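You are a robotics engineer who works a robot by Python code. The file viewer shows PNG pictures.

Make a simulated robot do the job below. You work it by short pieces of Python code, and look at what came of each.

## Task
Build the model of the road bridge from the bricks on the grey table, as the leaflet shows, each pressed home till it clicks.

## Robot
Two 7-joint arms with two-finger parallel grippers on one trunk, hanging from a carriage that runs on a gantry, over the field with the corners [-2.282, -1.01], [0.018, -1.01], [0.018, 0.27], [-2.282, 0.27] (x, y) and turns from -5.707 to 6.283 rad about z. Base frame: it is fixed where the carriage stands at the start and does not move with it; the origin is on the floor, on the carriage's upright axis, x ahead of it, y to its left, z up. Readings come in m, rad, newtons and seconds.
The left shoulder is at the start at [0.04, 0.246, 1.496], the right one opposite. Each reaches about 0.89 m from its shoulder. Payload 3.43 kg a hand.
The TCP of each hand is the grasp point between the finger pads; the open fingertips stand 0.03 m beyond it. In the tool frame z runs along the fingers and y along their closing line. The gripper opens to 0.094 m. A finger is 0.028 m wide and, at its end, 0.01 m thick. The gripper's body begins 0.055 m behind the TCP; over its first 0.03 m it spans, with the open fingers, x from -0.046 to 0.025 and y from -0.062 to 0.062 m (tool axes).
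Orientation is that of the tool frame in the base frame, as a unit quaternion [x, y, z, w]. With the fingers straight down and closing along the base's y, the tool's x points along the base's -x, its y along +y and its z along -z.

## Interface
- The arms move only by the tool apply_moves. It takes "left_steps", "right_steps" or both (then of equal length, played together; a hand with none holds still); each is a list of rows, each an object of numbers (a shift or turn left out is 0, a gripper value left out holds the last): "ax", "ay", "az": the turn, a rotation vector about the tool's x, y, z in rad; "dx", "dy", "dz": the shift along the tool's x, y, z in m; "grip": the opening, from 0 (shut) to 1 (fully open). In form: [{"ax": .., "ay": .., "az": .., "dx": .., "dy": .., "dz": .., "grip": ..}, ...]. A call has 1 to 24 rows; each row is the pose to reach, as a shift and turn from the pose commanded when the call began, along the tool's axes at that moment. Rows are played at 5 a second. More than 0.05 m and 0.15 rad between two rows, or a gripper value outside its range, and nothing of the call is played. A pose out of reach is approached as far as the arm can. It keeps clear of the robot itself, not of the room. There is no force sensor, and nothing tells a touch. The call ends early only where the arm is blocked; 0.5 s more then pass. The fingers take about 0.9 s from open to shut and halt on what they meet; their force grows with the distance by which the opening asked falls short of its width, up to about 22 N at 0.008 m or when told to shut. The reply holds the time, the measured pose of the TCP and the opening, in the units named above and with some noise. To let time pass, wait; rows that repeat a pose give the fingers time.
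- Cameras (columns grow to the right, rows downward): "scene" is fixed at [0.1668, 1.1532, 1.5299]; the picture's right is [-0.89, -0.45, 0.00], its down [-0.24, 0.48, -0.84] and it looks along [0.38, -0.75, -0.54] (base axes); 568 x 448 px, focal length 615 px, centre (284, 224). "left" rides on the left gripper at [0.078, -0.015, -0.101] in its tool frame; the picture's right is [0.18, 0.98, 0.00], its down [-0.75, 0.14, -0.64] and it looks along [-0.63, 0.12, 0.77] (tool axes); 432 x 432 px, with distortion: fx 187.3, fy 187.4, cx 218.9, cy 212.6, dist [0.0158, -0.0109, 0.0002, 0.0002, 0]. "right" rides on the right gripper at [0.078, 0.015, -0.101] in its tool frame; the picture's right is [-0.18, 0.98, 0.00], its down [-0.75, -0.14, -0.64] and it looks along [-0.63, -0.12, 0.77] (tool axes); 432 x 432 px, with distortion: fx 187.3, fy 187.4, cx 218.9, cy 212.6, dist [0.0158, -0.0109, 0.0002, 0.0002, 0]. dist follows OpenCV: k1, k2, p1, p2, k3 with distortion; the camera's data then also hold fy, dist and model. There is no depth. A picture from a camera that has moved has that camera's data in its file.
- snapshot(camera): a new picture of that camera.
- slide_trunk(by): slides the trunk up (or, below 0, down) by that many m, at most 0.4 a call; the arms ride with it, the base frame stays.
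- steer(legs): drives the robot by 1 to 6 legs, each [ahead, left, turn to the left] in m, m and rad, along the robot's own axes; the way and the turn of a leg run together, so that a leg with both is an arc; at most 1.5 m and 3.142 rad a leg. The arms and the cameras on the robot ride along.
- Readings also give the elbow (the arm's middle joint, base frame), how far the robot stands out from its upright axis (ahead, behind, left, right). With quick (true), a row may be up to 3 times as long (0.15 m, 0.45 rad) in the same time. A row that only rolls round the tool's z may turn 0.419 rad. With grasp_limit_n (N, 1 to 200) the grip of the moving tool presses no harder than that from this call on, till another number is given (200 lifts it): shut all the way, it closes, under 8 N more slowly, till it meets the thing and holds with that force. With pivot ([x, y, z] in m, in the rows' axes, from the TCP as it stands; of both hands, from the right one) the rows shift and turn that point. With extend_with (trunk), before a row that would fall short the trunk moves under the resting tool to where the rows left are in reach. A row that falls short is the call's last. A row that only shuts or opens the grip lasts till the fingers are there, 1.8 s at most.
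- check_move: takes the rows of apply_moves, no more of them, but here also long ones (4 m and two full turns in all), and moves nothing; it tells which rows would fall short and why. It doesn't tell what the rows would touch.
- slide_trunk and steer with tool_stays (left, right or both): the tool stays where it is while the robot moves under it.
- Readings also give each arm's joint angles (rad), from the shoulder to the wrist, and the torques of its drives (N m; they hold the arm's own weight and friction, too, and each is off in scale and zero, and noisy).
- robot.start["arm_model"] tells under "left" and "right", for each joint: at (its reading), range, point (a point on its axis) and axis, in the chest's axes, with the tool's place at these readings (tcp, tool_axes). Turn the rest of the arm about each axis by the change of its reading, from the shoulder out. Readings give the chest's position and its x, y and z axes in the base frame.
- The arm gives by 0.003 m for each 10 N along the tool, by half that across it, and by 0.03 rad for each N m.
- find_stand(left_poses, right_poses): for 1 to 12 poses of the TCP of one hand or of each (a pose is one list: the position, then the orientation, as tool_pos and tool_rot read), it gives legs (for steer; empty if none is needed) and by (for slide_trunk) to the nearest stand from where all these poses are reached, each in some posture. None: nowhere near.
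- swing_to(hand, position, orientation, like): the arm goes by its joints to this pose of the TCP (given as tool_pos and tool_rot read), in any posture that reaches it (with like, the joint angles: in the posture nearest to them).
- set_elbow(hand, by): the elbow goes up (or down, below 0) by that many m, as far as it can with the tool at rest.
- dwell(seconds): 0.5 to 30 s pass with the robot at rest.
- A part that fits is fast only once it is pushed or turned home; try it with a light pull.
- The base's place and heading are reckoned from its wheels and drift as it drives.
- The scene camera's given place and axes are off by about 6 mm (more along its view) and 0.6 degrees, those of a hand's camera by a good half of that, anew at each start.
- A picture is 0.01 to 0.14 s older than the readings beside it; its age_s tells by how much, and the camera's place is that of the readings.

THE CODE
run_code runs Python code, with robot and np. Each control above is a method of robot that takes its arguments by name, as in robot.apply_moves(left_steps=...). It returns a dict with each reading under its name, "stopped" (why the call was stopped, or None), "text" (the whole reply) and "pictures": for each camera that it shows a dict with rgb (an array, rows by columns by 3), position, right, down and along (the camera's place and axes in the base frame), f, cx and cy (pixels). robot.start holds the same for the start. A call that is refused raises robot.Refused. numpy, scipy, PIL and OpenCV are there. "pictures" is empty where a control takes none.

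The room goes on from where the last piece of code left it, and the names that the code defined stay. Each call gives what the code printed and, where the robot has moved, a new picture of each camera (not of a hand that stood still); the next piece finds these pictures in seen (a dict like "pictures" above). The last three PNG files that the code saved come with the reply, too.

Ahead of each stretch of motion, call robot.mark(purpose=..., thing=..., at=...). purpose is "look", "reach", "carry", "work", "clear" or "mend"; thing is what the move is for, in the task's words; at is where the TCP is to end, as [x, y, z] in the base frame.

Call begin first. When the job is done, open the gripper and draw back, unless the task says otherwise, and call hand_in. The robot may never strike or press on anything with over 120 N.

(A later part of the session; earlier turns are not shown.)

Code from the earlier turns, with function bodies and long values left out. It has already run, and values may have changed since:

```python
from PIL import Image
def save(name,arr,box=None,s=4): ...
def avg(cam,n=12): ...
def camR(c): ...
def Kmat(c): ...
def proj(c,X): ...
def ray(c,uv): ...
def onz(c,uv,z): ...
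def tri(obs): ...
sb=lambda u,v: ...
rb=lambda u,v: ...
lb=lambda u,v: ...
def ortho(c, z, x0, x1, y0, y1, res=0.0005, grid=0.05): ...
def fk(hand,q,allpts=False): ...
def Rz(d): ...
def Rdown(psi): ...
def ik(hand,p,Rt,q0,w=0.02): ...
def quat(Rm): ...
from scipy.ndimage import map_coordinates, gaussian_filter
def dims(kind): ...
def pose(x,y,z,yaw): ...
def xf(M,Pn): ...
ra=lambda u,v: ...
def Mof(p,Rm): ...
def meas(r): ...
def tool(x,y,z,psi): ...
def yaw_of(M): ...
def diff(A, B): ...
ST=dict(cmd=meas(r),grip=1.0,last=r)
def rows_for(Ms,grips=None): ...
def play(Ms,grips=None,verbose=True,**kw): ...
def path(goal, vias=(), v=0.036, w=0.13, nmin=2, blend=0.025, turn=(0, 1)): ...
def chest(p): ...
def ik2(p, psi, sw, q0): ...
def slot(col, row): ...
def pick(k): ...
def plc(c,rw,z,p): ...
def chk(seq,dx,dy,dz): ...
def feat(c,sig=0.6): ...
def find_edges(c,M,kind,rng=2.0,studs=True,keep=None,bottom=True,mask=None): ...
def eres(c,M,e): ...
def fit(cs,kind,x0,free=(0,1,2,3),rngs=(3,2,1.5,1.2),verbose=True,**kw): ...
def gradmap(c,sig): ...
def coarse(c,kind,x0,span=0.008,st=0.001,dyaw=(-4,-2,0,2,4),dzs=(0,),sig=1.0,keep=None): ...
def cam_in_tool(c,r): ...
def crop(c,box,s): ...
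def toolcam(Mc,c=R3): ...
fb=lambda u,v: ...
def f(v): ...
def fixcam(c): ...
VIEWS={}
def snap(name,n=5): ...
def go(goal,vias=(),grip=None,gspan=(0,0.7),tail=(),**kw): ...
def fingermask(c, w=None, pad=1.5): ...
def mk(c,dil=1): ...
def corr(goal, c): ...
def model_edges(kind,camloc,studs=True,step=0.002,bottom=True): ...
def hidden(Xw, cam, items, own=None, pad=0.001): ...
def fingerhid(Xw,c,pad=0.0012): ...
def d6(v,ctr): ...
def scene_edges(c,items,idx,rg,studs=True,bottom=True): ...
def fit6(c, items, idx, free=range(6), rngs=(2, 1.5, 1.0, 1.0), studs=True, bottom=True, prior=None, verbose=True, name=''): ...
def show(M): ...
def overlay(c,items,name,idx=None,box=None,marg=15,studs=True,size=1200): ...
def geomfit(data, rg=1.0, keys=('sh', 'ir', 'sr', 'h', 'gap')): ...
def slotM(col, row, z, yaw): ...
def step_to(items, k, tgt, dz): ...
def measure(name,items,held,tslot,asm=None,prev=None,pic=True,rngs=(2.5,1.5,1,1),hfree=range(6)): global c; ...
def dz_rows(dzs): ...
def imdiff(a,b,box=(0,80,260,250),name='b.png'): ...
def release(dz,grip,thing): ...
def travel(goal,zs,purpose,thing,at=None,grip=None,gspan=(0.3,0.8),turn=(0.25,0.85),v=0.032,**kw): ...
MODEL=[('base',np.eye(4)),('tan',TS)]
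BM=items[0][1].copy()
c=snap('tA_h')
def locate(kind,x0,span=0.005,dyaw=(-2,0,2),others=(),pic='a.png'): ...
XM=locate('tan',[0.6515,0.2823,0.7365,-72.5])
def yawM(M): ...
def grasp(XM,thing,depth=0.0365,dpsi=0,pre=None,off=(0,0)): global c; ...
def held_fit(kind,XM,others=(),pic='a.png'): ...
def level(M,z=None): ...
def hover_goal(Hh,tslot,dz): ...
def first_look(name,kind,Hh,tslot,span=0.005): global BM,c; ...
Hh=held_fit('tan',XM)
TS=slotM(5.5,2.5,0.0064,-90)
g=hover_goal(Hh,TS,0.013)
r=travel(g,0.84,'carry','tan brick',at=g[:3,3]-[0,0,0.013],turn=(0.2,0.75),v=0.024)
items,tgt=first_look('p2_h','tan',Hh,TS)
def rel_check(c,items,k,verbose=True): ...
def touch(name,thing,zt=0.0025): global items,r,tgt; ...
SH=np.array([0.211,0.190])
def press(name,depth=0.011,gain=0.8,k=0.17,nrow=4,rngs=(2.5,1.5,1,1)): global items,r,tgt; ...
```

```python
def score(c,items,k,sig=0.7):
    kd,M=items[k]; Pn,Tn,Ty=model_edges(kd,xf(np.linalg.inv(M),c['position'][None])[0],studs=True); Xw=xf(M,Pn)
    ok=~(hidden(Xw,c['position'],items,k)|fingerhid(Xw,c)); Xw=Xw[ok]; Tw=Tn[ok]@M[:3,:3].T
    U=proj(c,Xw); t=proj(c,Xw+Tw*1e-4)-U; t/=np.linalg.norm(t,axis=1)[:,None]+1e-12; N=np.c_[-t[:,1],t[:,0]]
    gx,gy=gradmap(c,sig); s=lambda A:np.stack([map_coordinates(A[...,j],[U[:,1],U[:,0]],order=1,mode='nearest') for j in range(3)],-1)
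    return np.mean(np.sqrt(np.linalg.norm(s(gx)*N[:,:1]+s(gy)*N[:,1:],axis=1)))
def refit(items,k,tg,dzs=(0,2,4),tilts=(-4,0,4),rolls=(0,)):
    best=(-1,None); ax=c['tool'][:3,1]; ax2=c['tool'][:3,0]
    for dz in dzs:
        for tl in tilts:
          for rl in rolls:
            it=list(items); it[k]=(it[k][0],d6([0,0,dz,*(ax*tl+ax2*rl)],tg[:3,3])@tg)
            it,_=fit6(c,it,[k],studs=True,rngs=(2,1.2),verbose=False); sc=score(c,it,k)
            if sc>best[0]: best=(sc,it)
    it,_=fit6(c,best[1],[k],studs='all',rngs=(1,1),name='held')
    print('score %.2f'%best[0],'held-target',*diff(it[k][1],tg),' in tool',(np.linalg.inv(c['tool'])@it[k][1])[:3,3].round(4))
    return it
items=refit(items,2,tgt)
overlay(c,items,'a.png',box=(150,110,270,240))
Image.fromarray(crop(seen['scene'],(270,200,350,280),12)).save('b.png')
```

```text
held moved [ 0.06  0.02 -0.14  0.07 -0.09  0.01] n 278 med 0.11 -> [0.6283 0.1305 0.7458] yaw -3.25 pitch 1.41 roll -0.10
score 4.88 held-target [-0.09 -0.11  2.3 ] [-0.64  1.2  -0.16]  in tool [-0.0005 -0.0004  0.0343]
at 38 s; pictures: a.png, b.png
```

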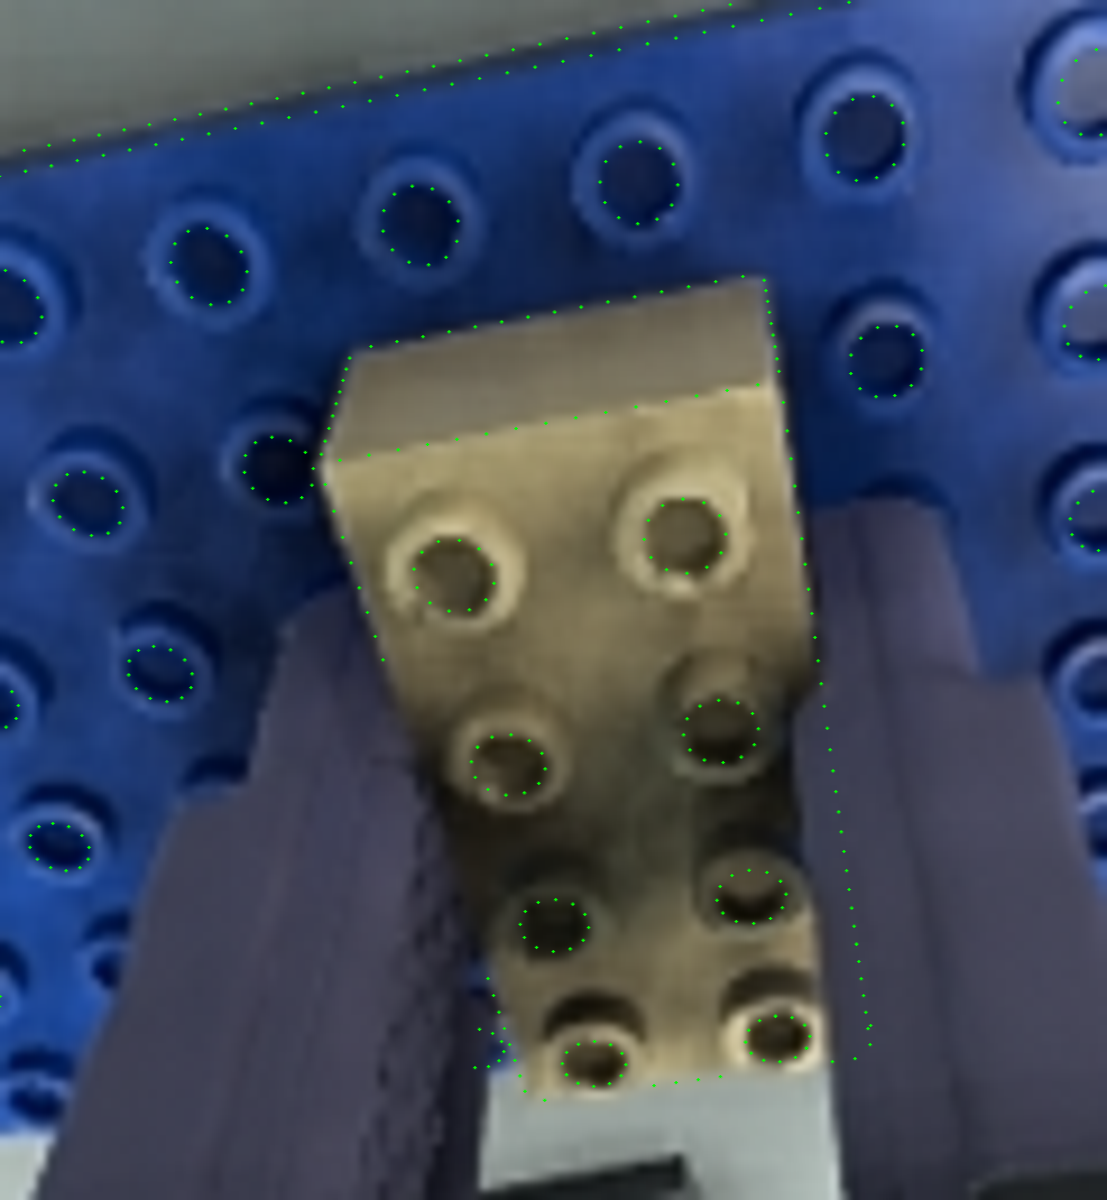

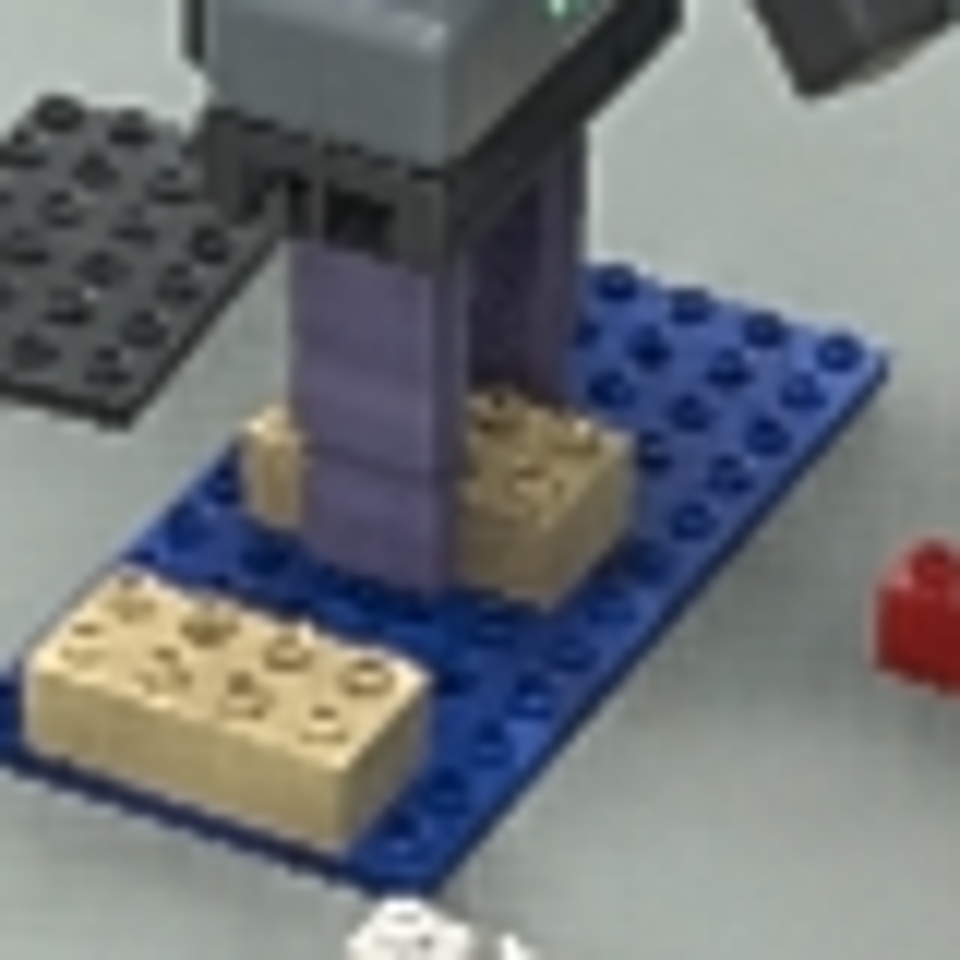

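```python
def measure2(name,dzs=(0,2,4),tilts=(-3,0,3),box=(150,110,270,240)):
    global c,items,tgt,BM
    prev=c; c=snap(name); n=len(items)-1; asm=list(range(n)); its=list(items)
    its[n]=(its[n][0],c['tool']@np.linalg.inv(prev['tool'])@its[n][1])
    its,_=fit6(c,its,asm,studs=False,rngs=(3,2),free=(0,1,2,5),verbose=False)
    its,_=fit6(c,its,asm,studs='all',rngs=(2,1.5,1,1),name='model'); tgt=its[0][1]@TS; BM=its[0][1].copy()
    a,_=fit6(c,its,[n],studs='all',rngs=(1.5,1,1),verbose=False); sa=score(c,a,n)
    print('tracked: score %.2f'%sa,'held-target',*diff(a[n][1],tgt),' in tool',(np.linalg.inv(c['tool'])@a[n][1])[:3,3].round(4))
    if dzs:
        b=refit(its,n,tgt,dzs,tilts)
        if score(c,b,n)>sa: a=b
    items=a
    overlay(c,items,'a.png',box=box,size=1000)
r=play(dz_rows([-0.002,-0.004]))
measure2('p2_q')
```

```text
t 38.8 stopped None {"right joints allow a turn about the tool's z of": [5.411, -5.585]} pos [0.629, 0.1311, 0.78] yaw -3.21 w 0.031 meas-cmd [ 4.29 -0.73 14.24] [-0.   -0.11 -0.16]
   q [0.019, 0.093, 1.34, 1.47, -0.344, -1.562, 0.199] tau [-0.49, 1.57, 0.99, -2.62, 0.33, 2.34, -0.16] chest z 1.3383
p2_q tool [0.6279 0.131  0.78  ] yaw -3.17 tool-cmd [ 3.17 -0.87 14.27] [-0.02 -0.02 -0.13]
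model moved [-0.1  -0.07  0.15 -0.01 -0.   -0.01] n 1528 med 0.13 -> [0.6284 0.1307 0.7371] yaw 86.92 pitch -0.60 roll 0.25
tracked: score 4.81 held-target [-0.1  -0.15  2.32] [-0.69  1.24 -0.2 ]  in tool [-0.0005 -0.0004  0.0343]
held moved [ 0.04  0.02 -0.1   0.04 -0.06  0.02] n 276 med 0.11 -> [0.6284 0.1305 0.7458] yaw -3.29 pitch 1.43 roll -0.16
score 4.82 held-target [-0.1  -0.15  2.32] [-0.69  1.22 -0.2 ]  in tool [-0.0005 -0.0004  0.0342]
at 39 s; pictures: scene, a.png
```

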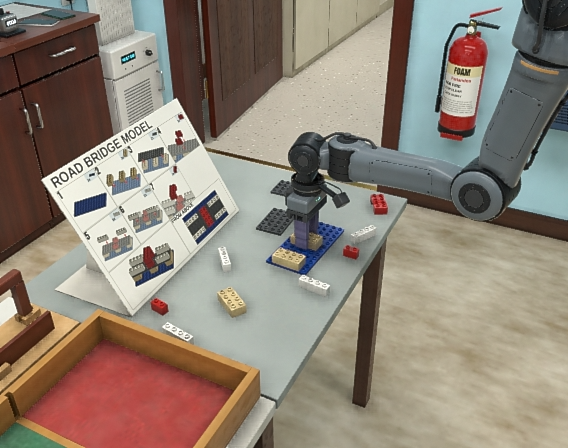

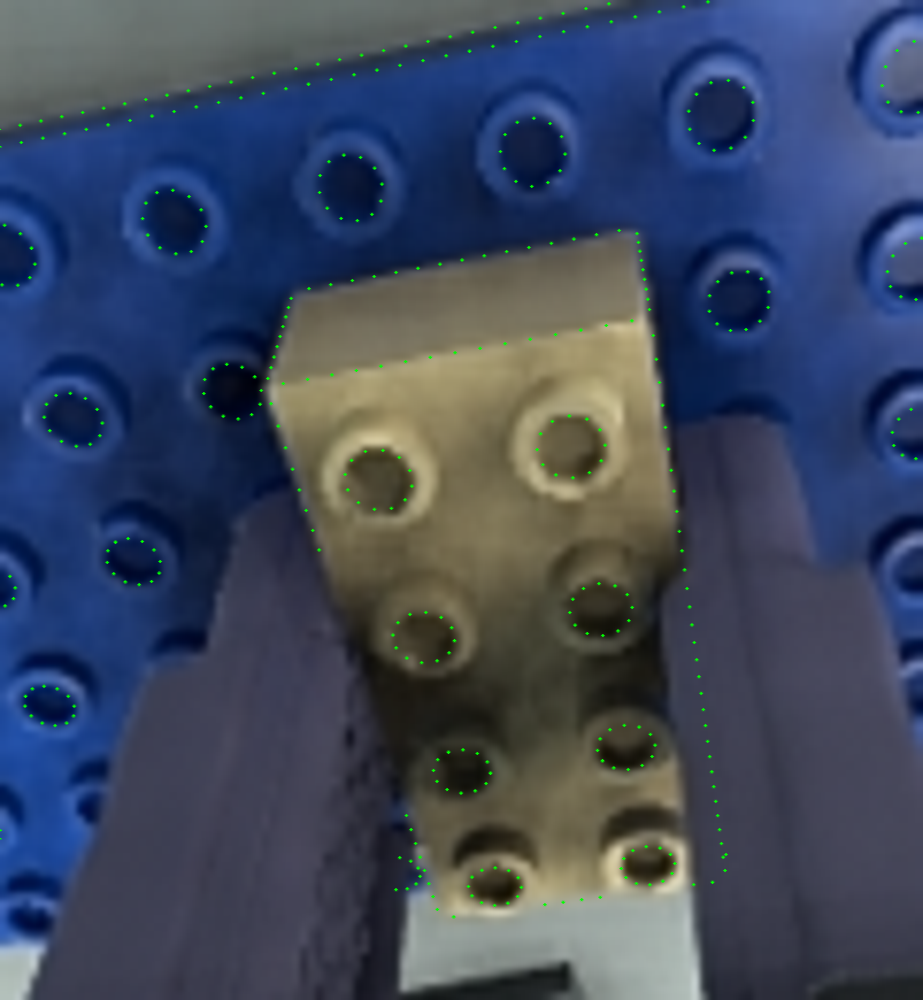

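```python
TIP=0.0323
F=ST['free'].copy()
def at_z(M,z): 
    N=M.copy(); N[2,3]=z; return N
robot.mark(purpose='mend',thing='tan brick',at=[float(F[0,3]),float(F[1,3]),0.799])
u=at_z(F,0.781)
r=play([at_z(F,0.774),u,u,at_z(F,0.797),at_z(F,0.811),at_z(F,0.811)],[None,None,0.42,None,None,0.06])
c=snap('p2_r')
its=list(items); its,_=fit6(c,its,[0,1],studs=False,rngs=(3,2),free=(0,1,2,5),verbose=False); its,D=fit6(c,its,[0,1],studs='all',rngs=(2,1.5,1,1),name='model')
its[2]=('tan',its[0][1]@np.linalg.inv(items[0][1])@items[2][1]); its,_=fit6(c,its,[2],studs='all',rngs=(1.5,1,1))
print('pier2-target',*diff(its[2][1],its[0][1]@TS)); rel_check(c,its,1); items=its
print('tool over pier',diff(c['tool'],its[2][1])[0])
overlay(c,items,'a.png')
```

```text
t 41.3 stopped None {"right joints allow a turn about the tool's z of": [4.189, -4.014]} pos [0.6268, 0.1301, 0.8101] yaw -3.09 w 0.0062 meas-cmd [-0.1  -1.42 -0.9 ] [-0.   -0.11 -0.04]
   q [0.045, 0.08, 1.368, 1.559, -0.351, -1.649, 0.178] tau [3.57, 10.8, -0.09, 9.64, -0.03, -0.08, -0.11] chest z 1.3374
p2_r tool [0.6279 0.1301 0.8091] yaw -3.18 tool-cmd [ 0.98 -1.41 -1.91] [-0.05 -0.13 -0.13]
model moved [-0.1  -0.    0.12 -0.11  0.14 -0.03] n 1802 med 0.10 -> [0.6274 0.1283 0.7367] yaw 86.70 pitch -0.49 roll 0.39
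 moved [-0.3   0.16  1.49  0.26 -0.37  0.05] n 153 med 0.11 -> [0.6270 0.1282 0.7469] yaw -3.46 pitch 1.24 roll 0.01
pier2-target [-0.4   0.01  3.81] [-0.43  0.87 -0.16]
part 1 tan off its nominal place by [-0.03  0.12  0.53] [-0.19  0.3   0.04]
tool over pier [ 0.88  1.91 62.18]
at 41 s; pictures: scene, right, a.png
```

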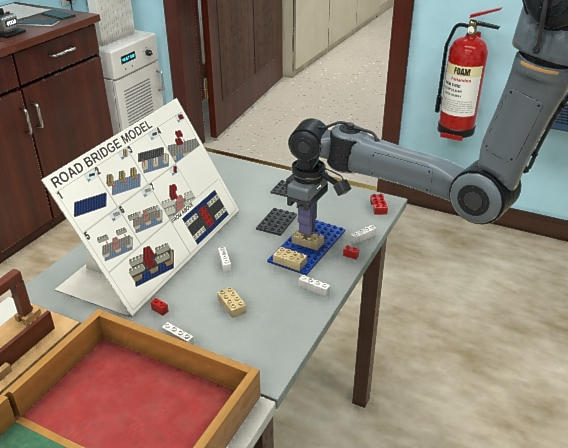

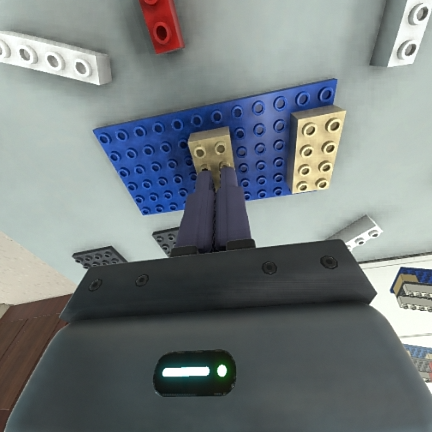

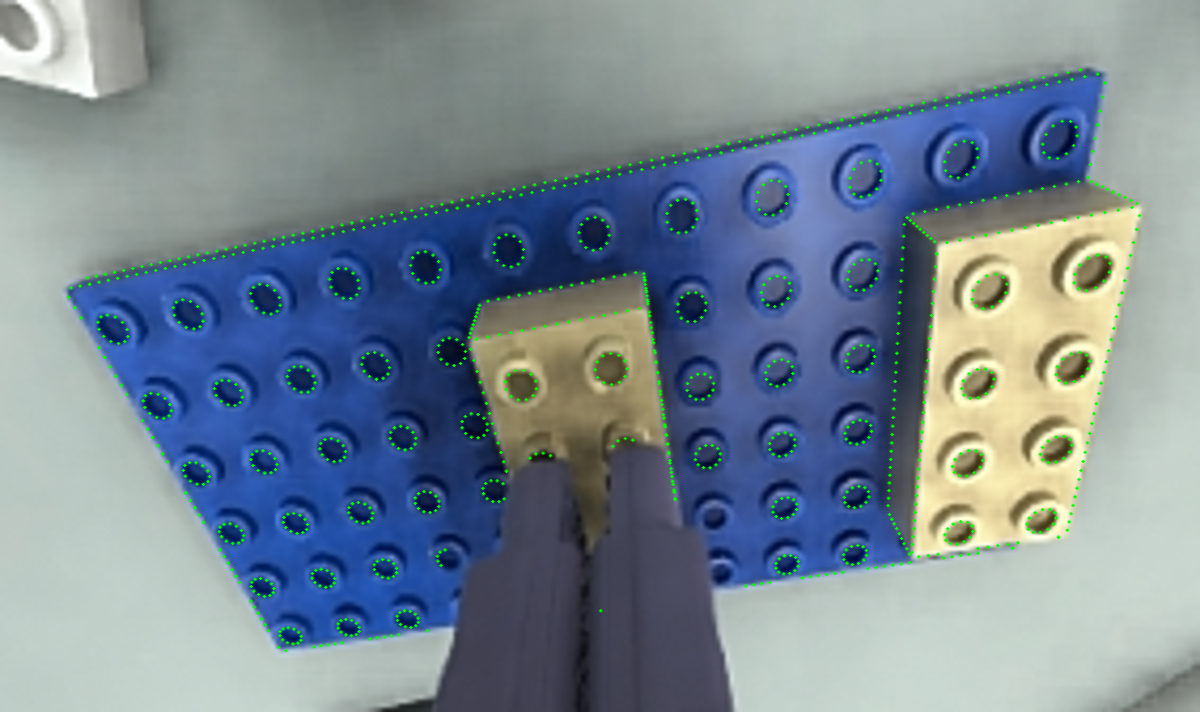

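```python
def press_rows(xy,zseat,depth,zstart=None,k=0.10,nrow=4,ztouch=0.0045):
    C=ST['cmd'].copy(); C[:2,3]=xy; rad=np.array(xy)-SH; rad/=np.linalg.norm(rad); Ms=[]
    zs=[zseat+ztouch]+list(np.linspace(zseat+ztouch,zseat-depth,nrow)[1:])
    for z in zs:
        M=at_z(C,z); M[:2,3]-=k*rad*max(0,zseat+0.002-z); Ms.append(M)
    return Ms
xy=ST['cmd'][:2,3]+[-0.0009,-0.0017]; zs=ST['cmd'][2,3]-0.0099
robot.mark(purpose='work',thing='tan brick',at=[float(xy[0]),float(xy[1]),float(zs)])
ST['free']=at_z(ST['cmd'],zs); ST['free'][:2,3]=xy
r=play(press_rows(xy,zs,0.015))
def look_model(name,ks,dzs=(0,2,4),pic='a.png',box=None):
    # fits the model, then each of the parts ks on its own
    global c,items,BM
    c=snap(name); its=list(items); asm=[k for k in range(len(its)) if k not in ks]
    its,_=fit6(c,its,asm,studs=False,rngs=(3,2),free=(0,1,2,5),verbose=False); its,D=fit6(c,its,asm,studs='all',rngs=(2,1.5,1,1),name='model'); BM=its[0][1].copy()
    for k in ks:
        tg=its[0][1]@(MODEL[k][1] if k<len(MODEL) else TS); its=refit(its,k,tg,dzs,(0,))
    items=its
    if pic: overlay(c,items,pic,box=box)
look_model('p2_s',[2]); rel_check(c,items,1); print('tool over plate',diff(c['tool'],items[0][1]@TS)[0])
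```

```text
t 42.5 stopped None {"right joints allow a turn about the tool's z of": [5.585, -5.76]} pos [0.6267, 0.1297, 0.8007] yaw -3.09 w 0.0062 meas-cmd [ 2.38 -0.36 14.6 ] [-0.   -0.11 -0.04]
   q [0.035, 0.082, 1.361, 1.531, -0.346, -1.62, 0.182] tau [0.96, 2.31, 0.93, -0.62, 0.15, 1.85, -0.15] chest z 1.3385
p2_s tool [0.6269 0.1298 0.8001] yaw -3.09 tool-cmd [ 2.56 -0.25 13.99] [-0.06 -0.05 -0.04]
model moved [-0.1  -0.09  0.2   0.06 -0.08  0.01] n 1770 med 0.11 -> [0.6282 0.1283 0.7378] yaw 86.79 pitch -0.55 roll 0.31
held moved [ 0.04  0.01 -0.18  0.05  0.02  0.01] n 132 med 0.11 -> [0.6279 0.1283 0.7460] yaw -3.42 pitch -0.37 roll 0.19
score 5.24 held-target [-0.4   0.04  1.82] [-0.4  -0.66 -0.21]  in tool [-0.001  -0.0014  0.0541]
part 1 tan off its nominal place by [-0.02  0.05  0.5 ] [-0.23  0.31  0.04]
tool over plate [-1.41  1.55 55.9 ]
at 42 s; pictures: scene, right, a.png
```

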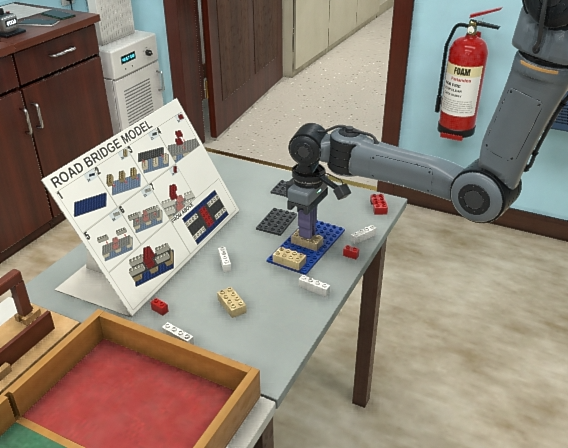

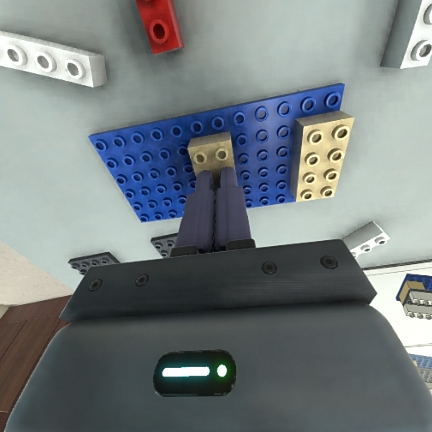

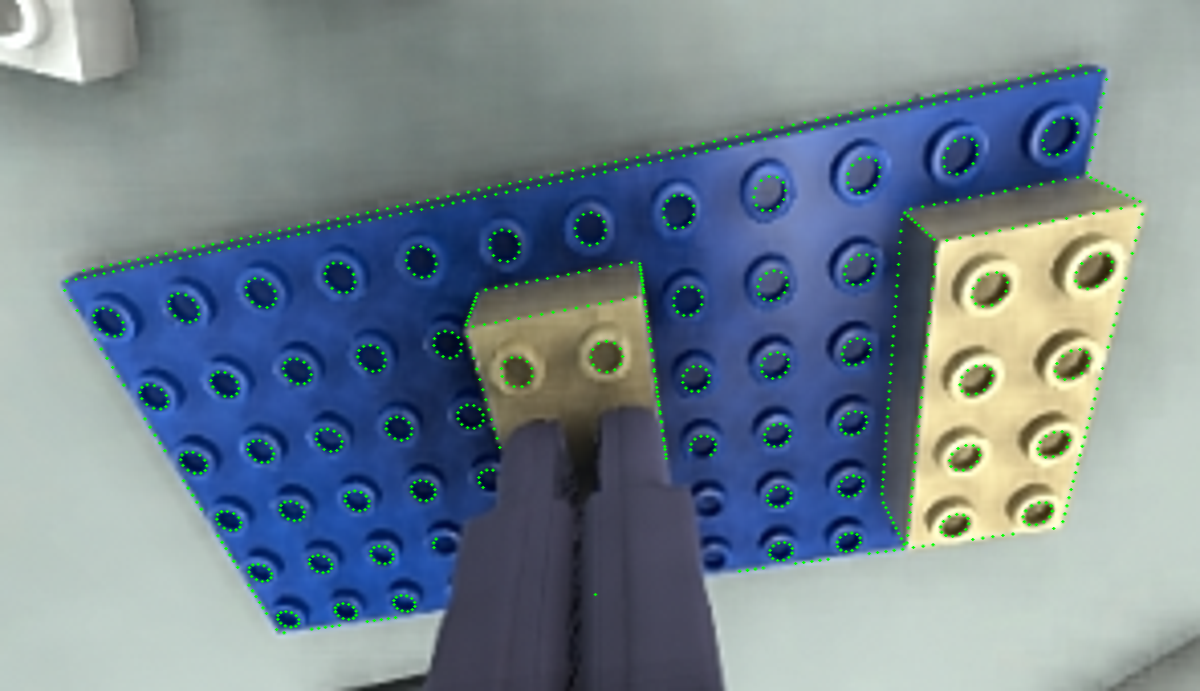

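```python
r=play(dz_rows([-0.003,-0.006]))
look_model('p2_u',[2]); print('tool over plate',diff(c['tool'],items[0][1]@TS)[0])
```

```text
t 43.0 stopped None {"right joints allow a turn about the tool's z of": [5.585, -5.585]} pos [0.6268, 0.1297, 0.8007] yaw -3.09 w 0.0062 meas-cmd [ 2.48 -0.36 20.6 ] [-0.11  0.   -0.04]
   q [0.033, 0.082, 1.36, 1.531, -0.346, -1.62, 0.182] tau [-1.16, -1.0, 0.69, -6.32, 0.37, 3.25, -0.14] chest z 1.3385
p2_u tool [0.627  0.1298 0.8001] yaw -3.09 tool-cmd [ 2.71 -0.28 19.96] [-0.08 -0.03 -0.04]
model moved [-0.09 -0.06  0.15  0.01 -0.   -0.  ] n 1780 med 0.11 -> [0.6284 0.1283 0.7378] yaw 86.79 pitch -0.56 roll 0.31
held moved [ 0.04 -0.01 -0.21 -0.04  0.05  0.02] n 131 med 0.10 -> [0.6281 0.1283 0.7459] yaw -3.43 pitch -0.45 roll 0.17
score 5.18 held-target [-0.36  0.03  1.76] [-0.43 -0.73 -0.23]  in tool [-0.0011 -0.0014  0.0541]
tool over plate [-1.39  1.57 55.87]
at 43 s; pictures: scene, a.png
```

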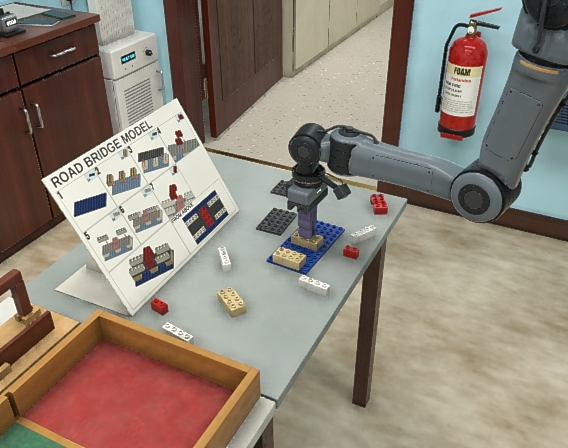

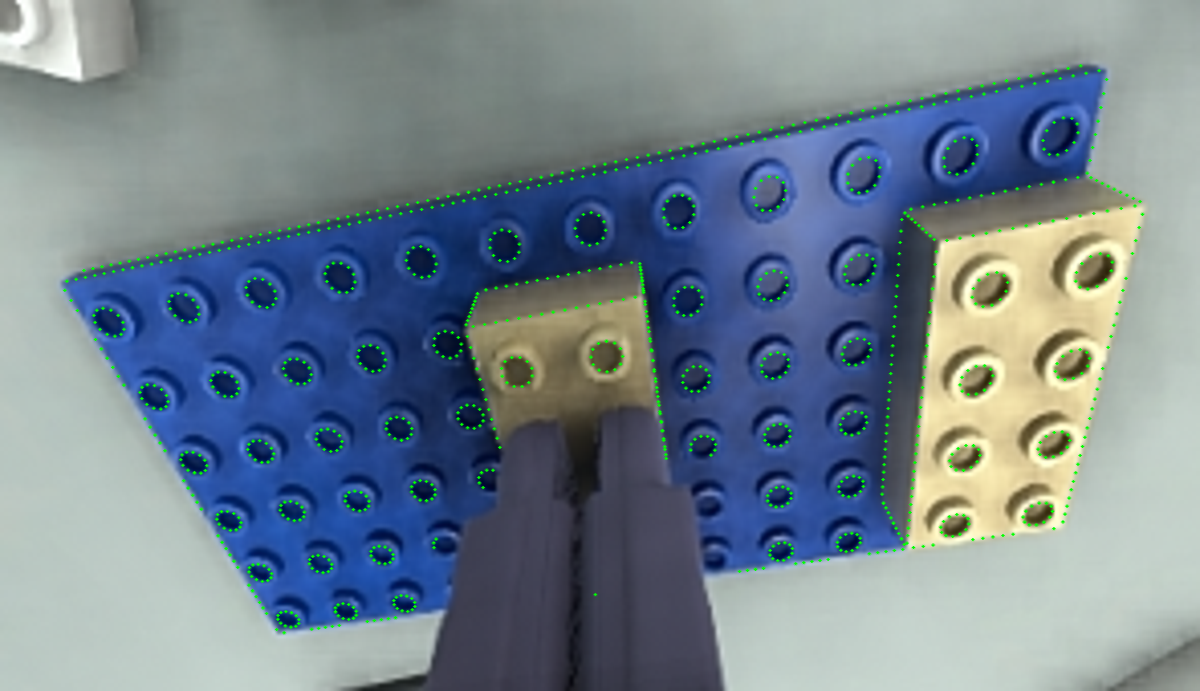

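```python
TIP=0.0325
MODEL.append(('tan',TS))
robot.mark(purpose='clear',thing='tan brick',at=at_z(ST['free'],0.815)[:3,3].tolist())
r=play([at_z(ST['free'],0.795),at_z(ST['free'],0.815)])
look_model('p2_v',[2],pic=None)
r=travel(tool(0.6748,0.379,0.812,-33),0.84,'reach','tan brick',at=[0.6748,0.379,0.777],grip=0.53,turn=(0.2,0.8),v=0.034)
c=snap('tB_h')
XM=locate('tan',[0.6748,0.379,0.7372,-33])
```

```text
t 43.9 stopped None {"right joints allow a turn about the tool's z of": [4.189, -4.014]} pos [0.6271, 0.1292, 0.8137] yaw -3.21 w 0.0062 meas-cmd [ 1.1  -0.62 -1.3 ] [-0.01 -0.23 -0.16]
   q [0.049, 0.077, 1.374, 1.576, -0.347, -1.665, 0.168] tau [4.13, 10.79, 0.07, 9.38, 0.03, 0.0, -0.14] chest z 1.3365
p2_v tool [0.6257 0.1292 0.8158] yaw -3.17 tool-cmd [-0.33 -0.62  0.76] [-0.13 -0.01 -0.12]
model moved [-0.11  0.    0.15 -0.13  0.13 -0.05] n 1788 med 0.10 -> [0.6276 0.1279 0.7389] yaw 86.74 pitch -0.42 roll 0.43
held moved [ 0.04 -0.05 -0.36 -0.    0.13 -0.03] n 164 med 0.11 -> [0.6274 0.1278 0.7462] yaw -3.43 pitch 0.10 roll 0.16
score 5.21 held-target [-0.25 -0.06  0.92] [-0.28 -0.31 -0.18]  in tool [-0.0018 -0.0012  0.0696]
t 46.3 stopped None {"right joints allow a turn about the tool's z of": [4.538, -5.76]} pos [0.6726, 0.3796, 0.8114] yaw -32.99 w 0.0532 meas-cmd [-2.2  0.6 -0.6] [-0.11  0.03  0.01]
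   q [0.246, 0.22, 0.714, 1.258, 0.07, -1.585, 0.906] tau [13.07, 10.19, 0.04, 9.8, 0.04, -0.13, -0.07] chest z 1.3368
tB_h tool [0.6736 0.3797 0.8113] yaw -32.98 tool-cmd [-1.19  0.7  -0.71] [0.02 0.09 0.02]
tan moved [-0.09  0.08 -0.22  0.35  0.26  0.01] n 371 med 0.10 -> [0.6739 0.3777 0.7374] yaw -33.16 pitch 0.41 roll 0.15
at 46 s; pictures: scene, right, a.png
```

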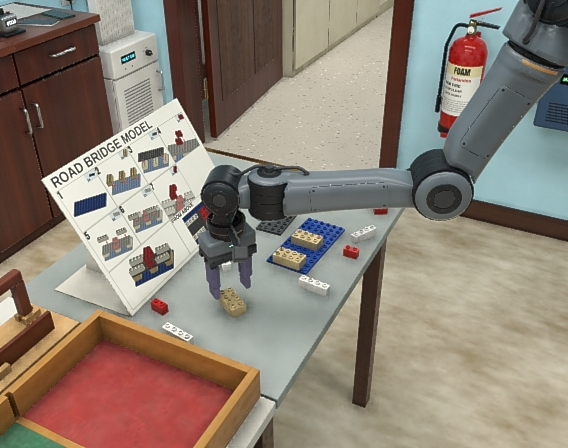

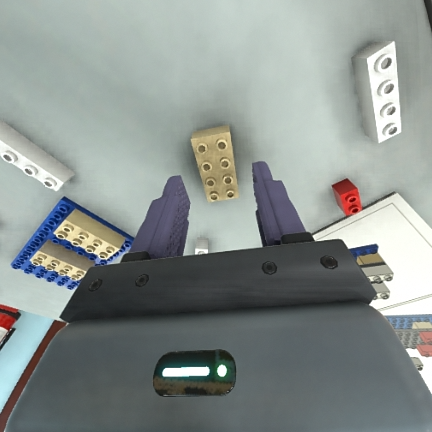

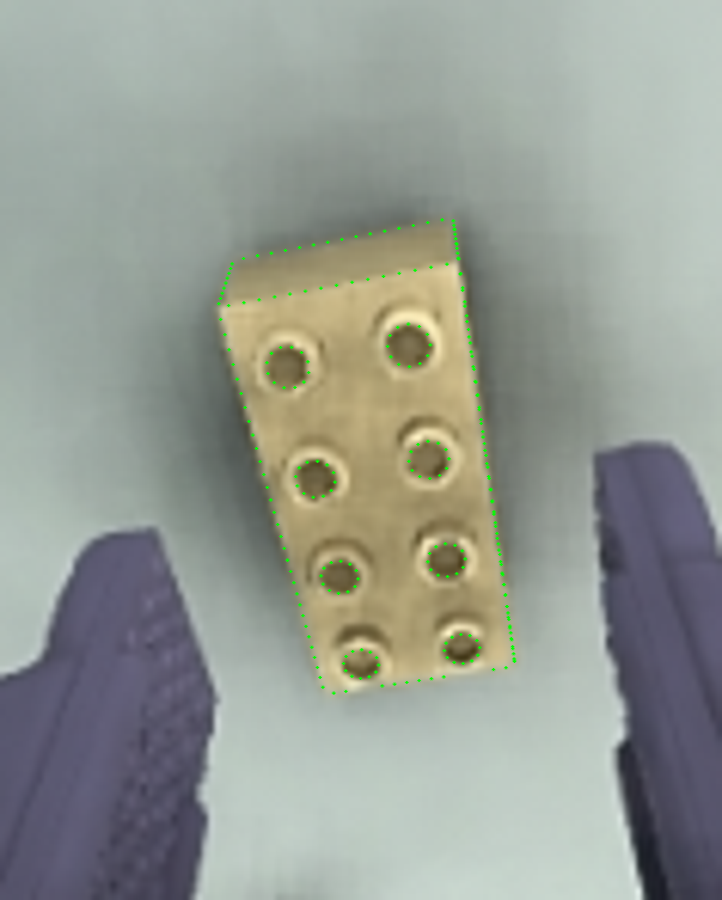

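```python
r=grasp(XM,'tan brick',depth=0.0402,pre=0.47)
Hh=held_fit('tan',XM)
assert 0.029<r['right_width']<0.033
TS=slotM(0.5,2.5,0.0064,-90)
g=hover_goal(Hh,TS,0.013)
r=travel(g,0.845,'carry','tan brick',at=g[:3,3]-[0,0,0.013],turn=(0.15,0.75),v=0.032)
items,tgt=first_look('p3_h','tan',Hh,TS)
rel_check(c,items,1);rel_check(c,items,2)
```

```text
t 48.0 stopped None {"right joints allow a turn about the tool's z of": [4.538, -5.934]} pos [0.6753, 0.3779, 0.7786] yaw -32.99 w 0.0304 meas-cmd [0.25 0.89 0.32] [ 0.29 -0.23  0.19]
   q [0.257, 0.225, 0.724, 1.152, 0.068, -1.485, 0.897] tau [12.31, 9.5, 0.49, 9.77, -0.05, 0.0, -0.13] chest z 1.3368
g_22 tool [0.6746 0.3772 0.7786] yaw -33.03 tool-cmd [-0.42  0.23  0.37] [ 0.16 -0.09  0.15]
held moved [ 0.19  0.06 -0.1   0.22 -0.37  0.07] n 283 med 0.10 -> [0.6737 0.3777 0.7376] yaw -33.32 pitch 0.23 roll 0.54
in tool [ 0.0011 -0.0002  0.0411]
t 51.3 stopped None {"right joints allow a turn about the tool's z of": [4.712, -4.014]} pos [0.6222, 0.0471, 0.7962] yaw -2.86 w 0.0304 meas-cmd [-1.93 -1.11 -0.76] [0.12 0.11 0.11]
   q [0.016, 0.141, 1.557, 1.459, -0.398, -1.606, 0.035] tau [1.59, 11.87, -0.15, 9.92, -0.01, 0.0, -0.07] chest z 1.3366
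p3_h tool [0.621  0.0479 0.7952] yaw -2.97 tool-cmd [-3.08 -0.27 -1.78] [ 0.03  0.15 -0.  ]
coarse [0. 2. 0. 0.]
model moved [-0.01 -0.04  0.01 -0.11  0.   -0.02] n 1490 med 0.10 -> [0.6273 0.1294 0.7370] yaw 86.77 pitch -0.61 roll 0.28
held moved [-0.16  0.13  0.18  0.24  0.33 -0.08] n 282 med 0.10 -> [0.6197 0.0479 0.7543] yaw -3.34 pitch 0.80 roll 0.58
held-target [-3.14 -1.57 11.7 ] [-0.    0.52 -0.11]  in tool [ 0.0012 -0.0001  0.0409]
part 1 tan off its nominal place by [ 0.8  -0.63 -0.12] [-0.78 -0.14 -0.5 ]
part 2 tan off its nominal place by [-0.1   0.08  0.3 ] [-0.11 -0.14 -0.05]
at 51 s; pictures: scene, right, a.png, b.png
```

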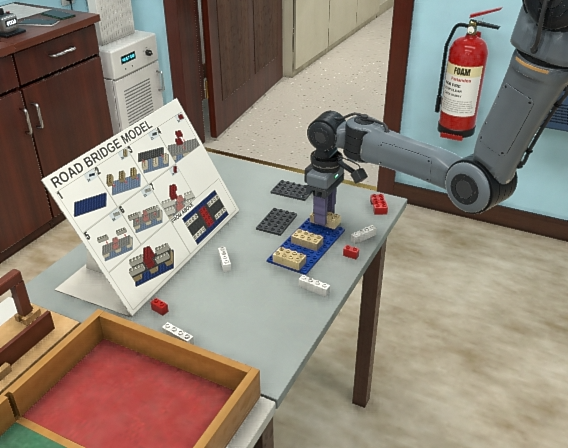

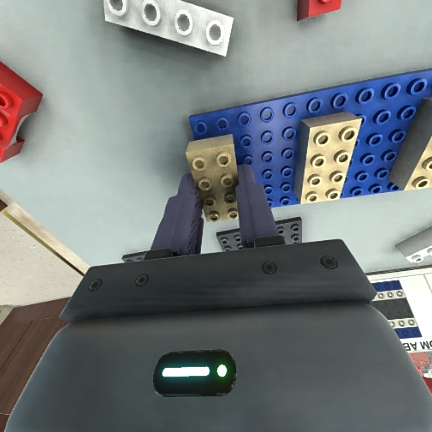

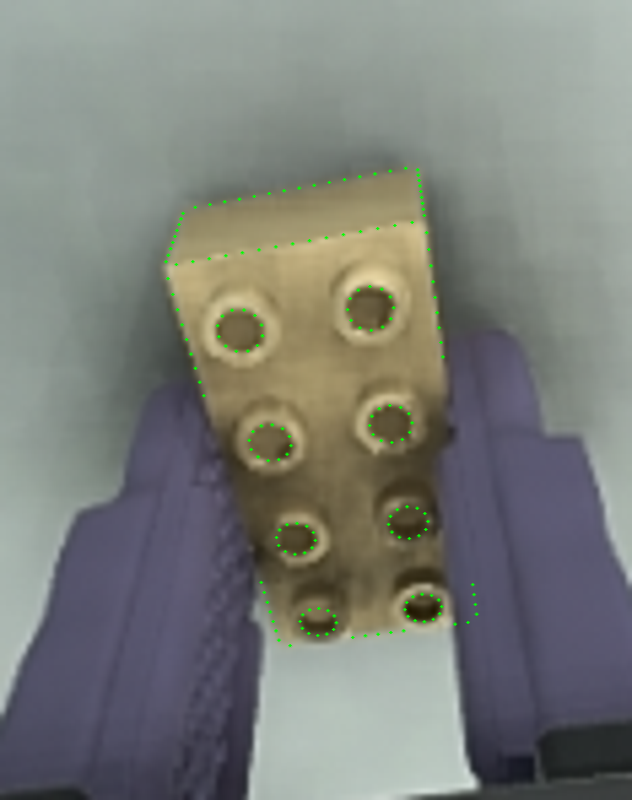

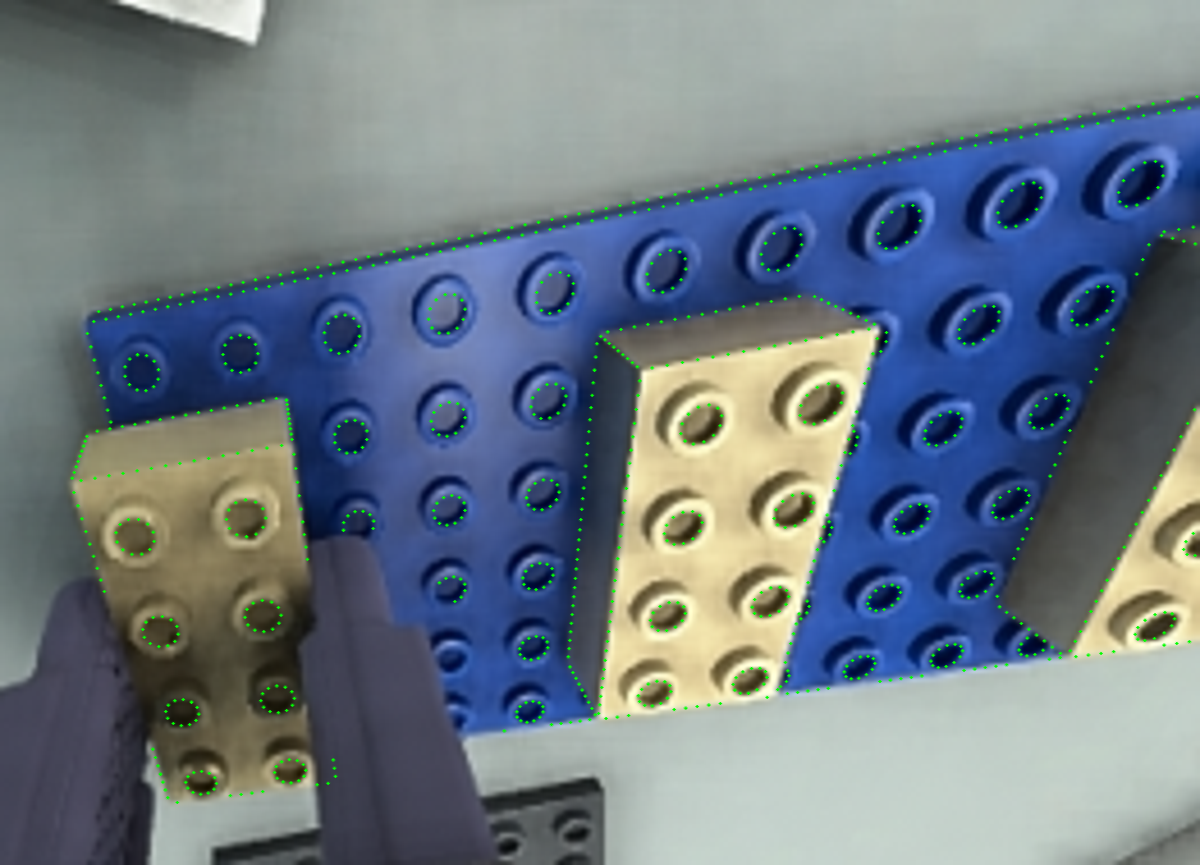

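```python
def near(name,dz=0.0053,gain=1.0,nmin=3):
    global r
    n=len(items)-1; g=step_to(items,n,tgt,dz); C=ST['cmd']
    g[:2,3]=C[:2,3]+gain*(g[:2,3]-C[:2,3])
    r=go(g,nmin=nmin)
    measure2(name,dzs=())
near('p3_n')
```

```text
t 52.3 stopped None {"right joints allow a turn about the tool's z of": [5.585, -5.061]} pos [0.6273, 0.0501, 0.7889] yaw -2.86 w 0.0304 meas-cmd [ 0.03  0.32 -1.66] [ 0.12  0.11 -0.  ]
   q [0.01, 0.154, 1.539, 1.428, -0.391, -1.583, 0.044] tau [0.9, 12.1, 0.22, 9.49, 0.02, 0.01, -0.13] chest z 1.3366
p3_n tool [0.6271 0.0503 0.789 ] yaw -2.91 tool-cmd [-0.18  0.55 -1.58] [ 0.1   0.14 -0.05]
model moved [ 1.19  0.42 -0.96 -0.    0.07  0.06] n 1436 med 0.10 -> [0.6290 0.1294 0.7371] yaw 86.83 pitch -0.60 roll 0.35
tracked: score 4.74 held-target [1.16 0.88 5.43] [ 0.    0.39 -0.12]  in tool [ 0.0012 -0.0001  0.0409]
at 52 s; pictures: scene, right, a.png
```

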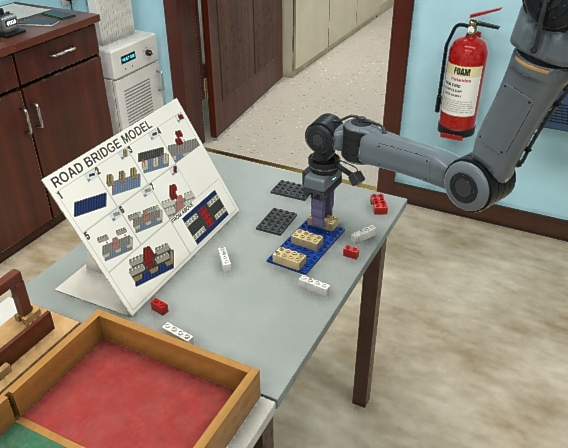

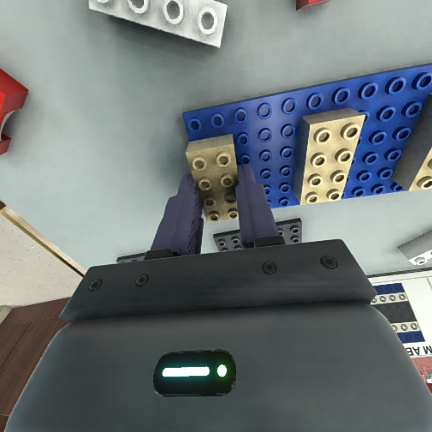

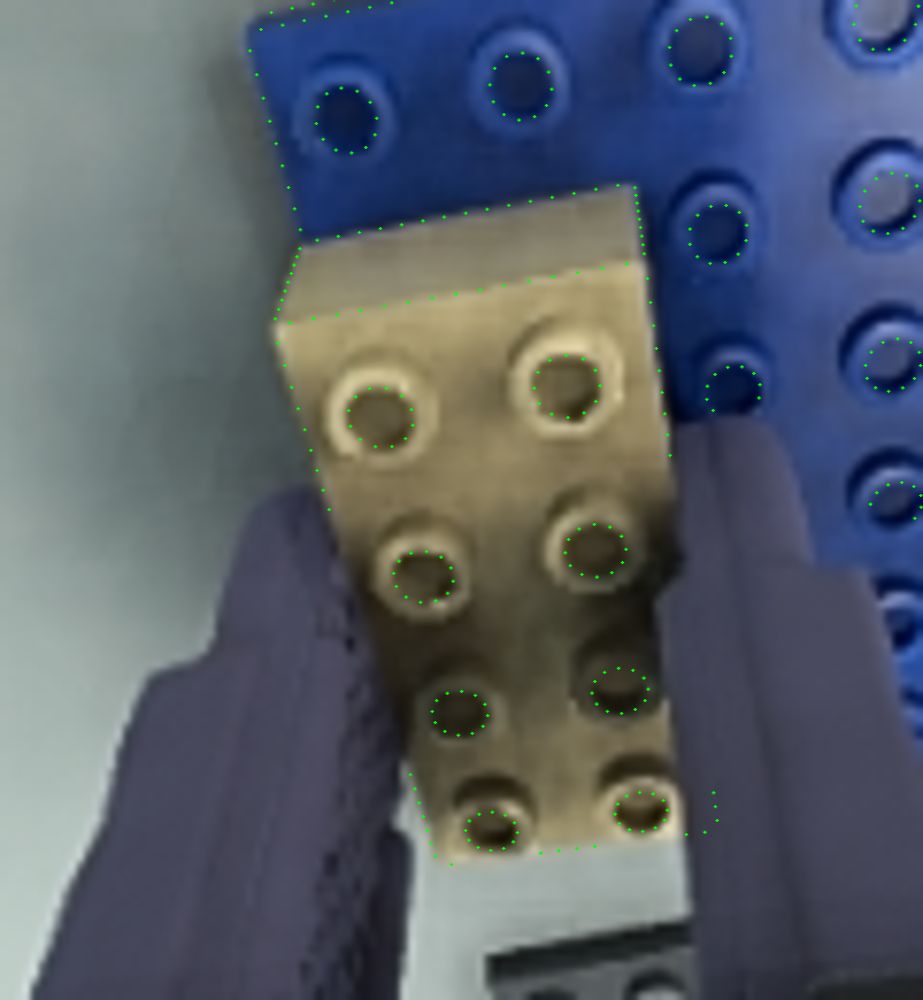

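```python
def settle(name,thing,dz=0.0034,gain=0.85):
    global r
    n=len(items)-1; g=step_to(items,n,tgt,dz); C=ST['cmd']
    g[:2,3]=C[:2,3]+gain*(g[:2,3]-C[:2,3]); ST['zseat']=g[2,3]-dz
    robot.mark(purpose='work',thing=thing,at=[float(g[0,3]),float(g[1,3]),float(ST['zseat'])])
    r=play([at_z(g,C[2,3]-0.0002),g])
    measure2(name,dzs=())
settle('p3_t','tan brick')
```

```text
t 52.9 stopped None {"right joints allow a turn about the tool's z of": [5.585, -5.061]} pos [0.6245, 0.0488, 0.7878] yaw -2.86 w 0.0304 meas-cmd [-1.79 -0.23 -0.73] [ 0.12  0.11 -0.12]
   q [0.009, 0.15, 1.541, 1.426, -0.391, -1.58, 0.042] tau [1.2, 12.06, 0.15, 8.7, 0.04, 0.09, -0.11] chest z 1.3366
p3_t tool [0.6236 0.049  0.7875] yaw -3.01 tool-cmd [-2.67 -0.07 -1.06] [ 0.03  0.16 -0.27]
model moved [-1.17  0.06 -0.2  -0.06  0.01 -0.05] n 1413 med 0.10 -> [0.6269 0.1289 0.7370] yaw 86.79 pitch -0.54 roll 0.35
tracked: score 4.63 held-target [-0.16 -0.06  3.89] [ 0.    0.47 -0.18]  in tool [ 0.0012 -0.0001  0.0409]
at 53 s; pictures: scene, a.png
```

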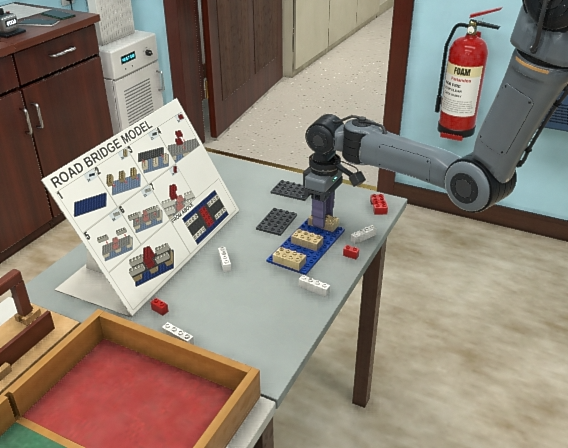

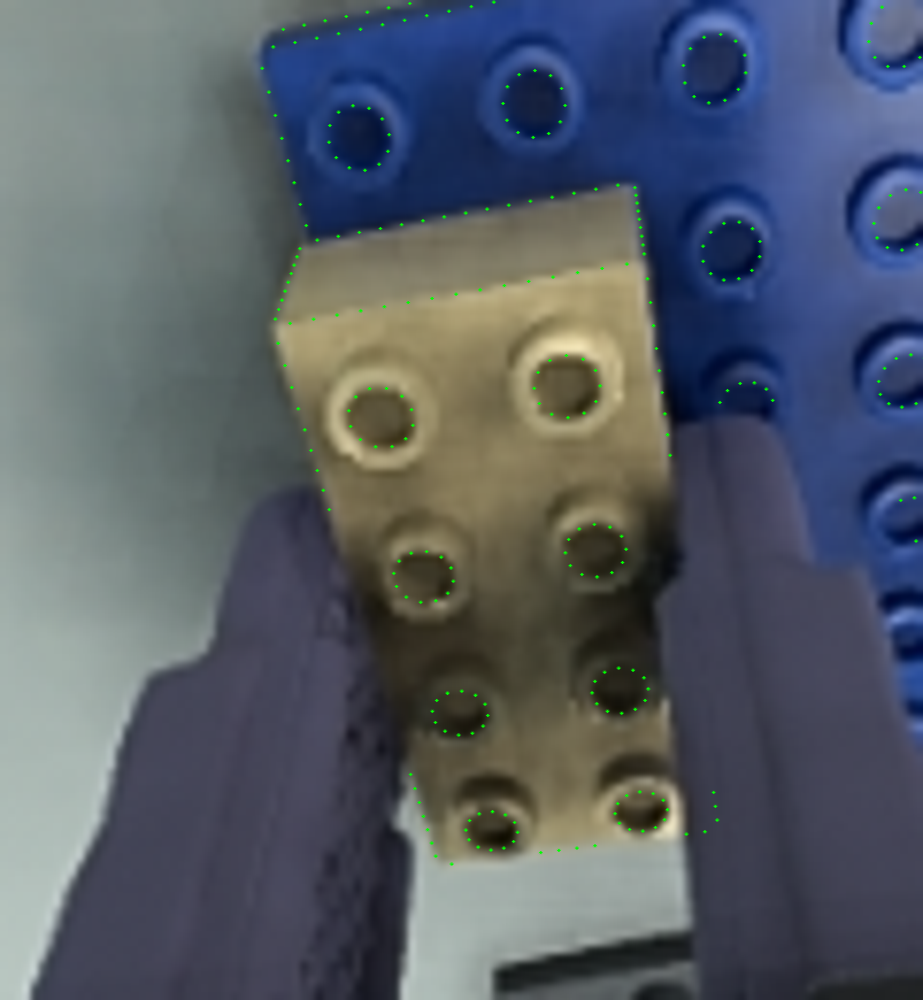

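```python
def press(name,depth=0.010,k=0.06,nrow=4,**kw):
    global r
    C=ST['cmd'].copy(); ST['free']=at_z(C,ST['zseat']); zseat=ST['zseat']; rad=C[:2,3]-SH; rad/=np.linalg.norm(rad); Ms=[]
    for u in np.arange(1,nrow+1)/nrow:
        M=at_z(C,C[2,3]+u*(zseat-depth-C[2,3])); M[:2,3]-=k*rad*max(0,zseat+0.002-M[2,3]); Ms.append(M)
    r=play(Ms); measure2(name,**kw); print('tool over seat',diff(c['tool'],tgt)[0])
press('p3_p')
```

```text
t 54.0 stopped None {"right joints allow a turn about the tool's z of": [5.585, -5.236]} pos [0.6279, 0.0484, 0.7843] yaw -2.86 w 0.0304 meas-cmd [ 2.29 -0.86  9.17] [ 0.12  0.11 -0.12]
   q [0.003, 0.155, 1.536, 1.408, -0.386, -1.566, 0.042] tau [0.32, 5.19, 0.43, 2.35, 0.15, 1.51, -0.09] chest z 1.3369
p3_p tool [0.6288 0.0475 0.7836] yaw -2.91 tool-cmd [ 3.19 -1.74  8.49] [-0.02  0.14 -0.17]
model moved [ 0.5   0.07 -0.07  0.13 -0.4   0.07] n 555 med 0.27 -> [0.6262 0.1277 0.7371] yaw 86.87 pitch -0.69 roll -0.03
tracked: score 4.56 held-target [ 5.5  -0.17  0.53] [-0.07  0.75 -0.07]  in tool [ 0.0014 -0.      0.0406]
held moved [ 0.03 -0.34 -0.45 -0.73  0.2  -0.32] n 174 med 0.23 -> [0.6232 0.0477 0.7456] yaw -3.51 pitch -5.02 roll 0.73
score 3.11 held-target [1.36 0.02 3.11] [-0.25 -4.98 -0.38]  in tool [ 0.0055 -0.0001  0.038 ]
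tool over seat [ 6.95 -0.18 41.14]
at 54 s; pictures: scene, right, a.png
```

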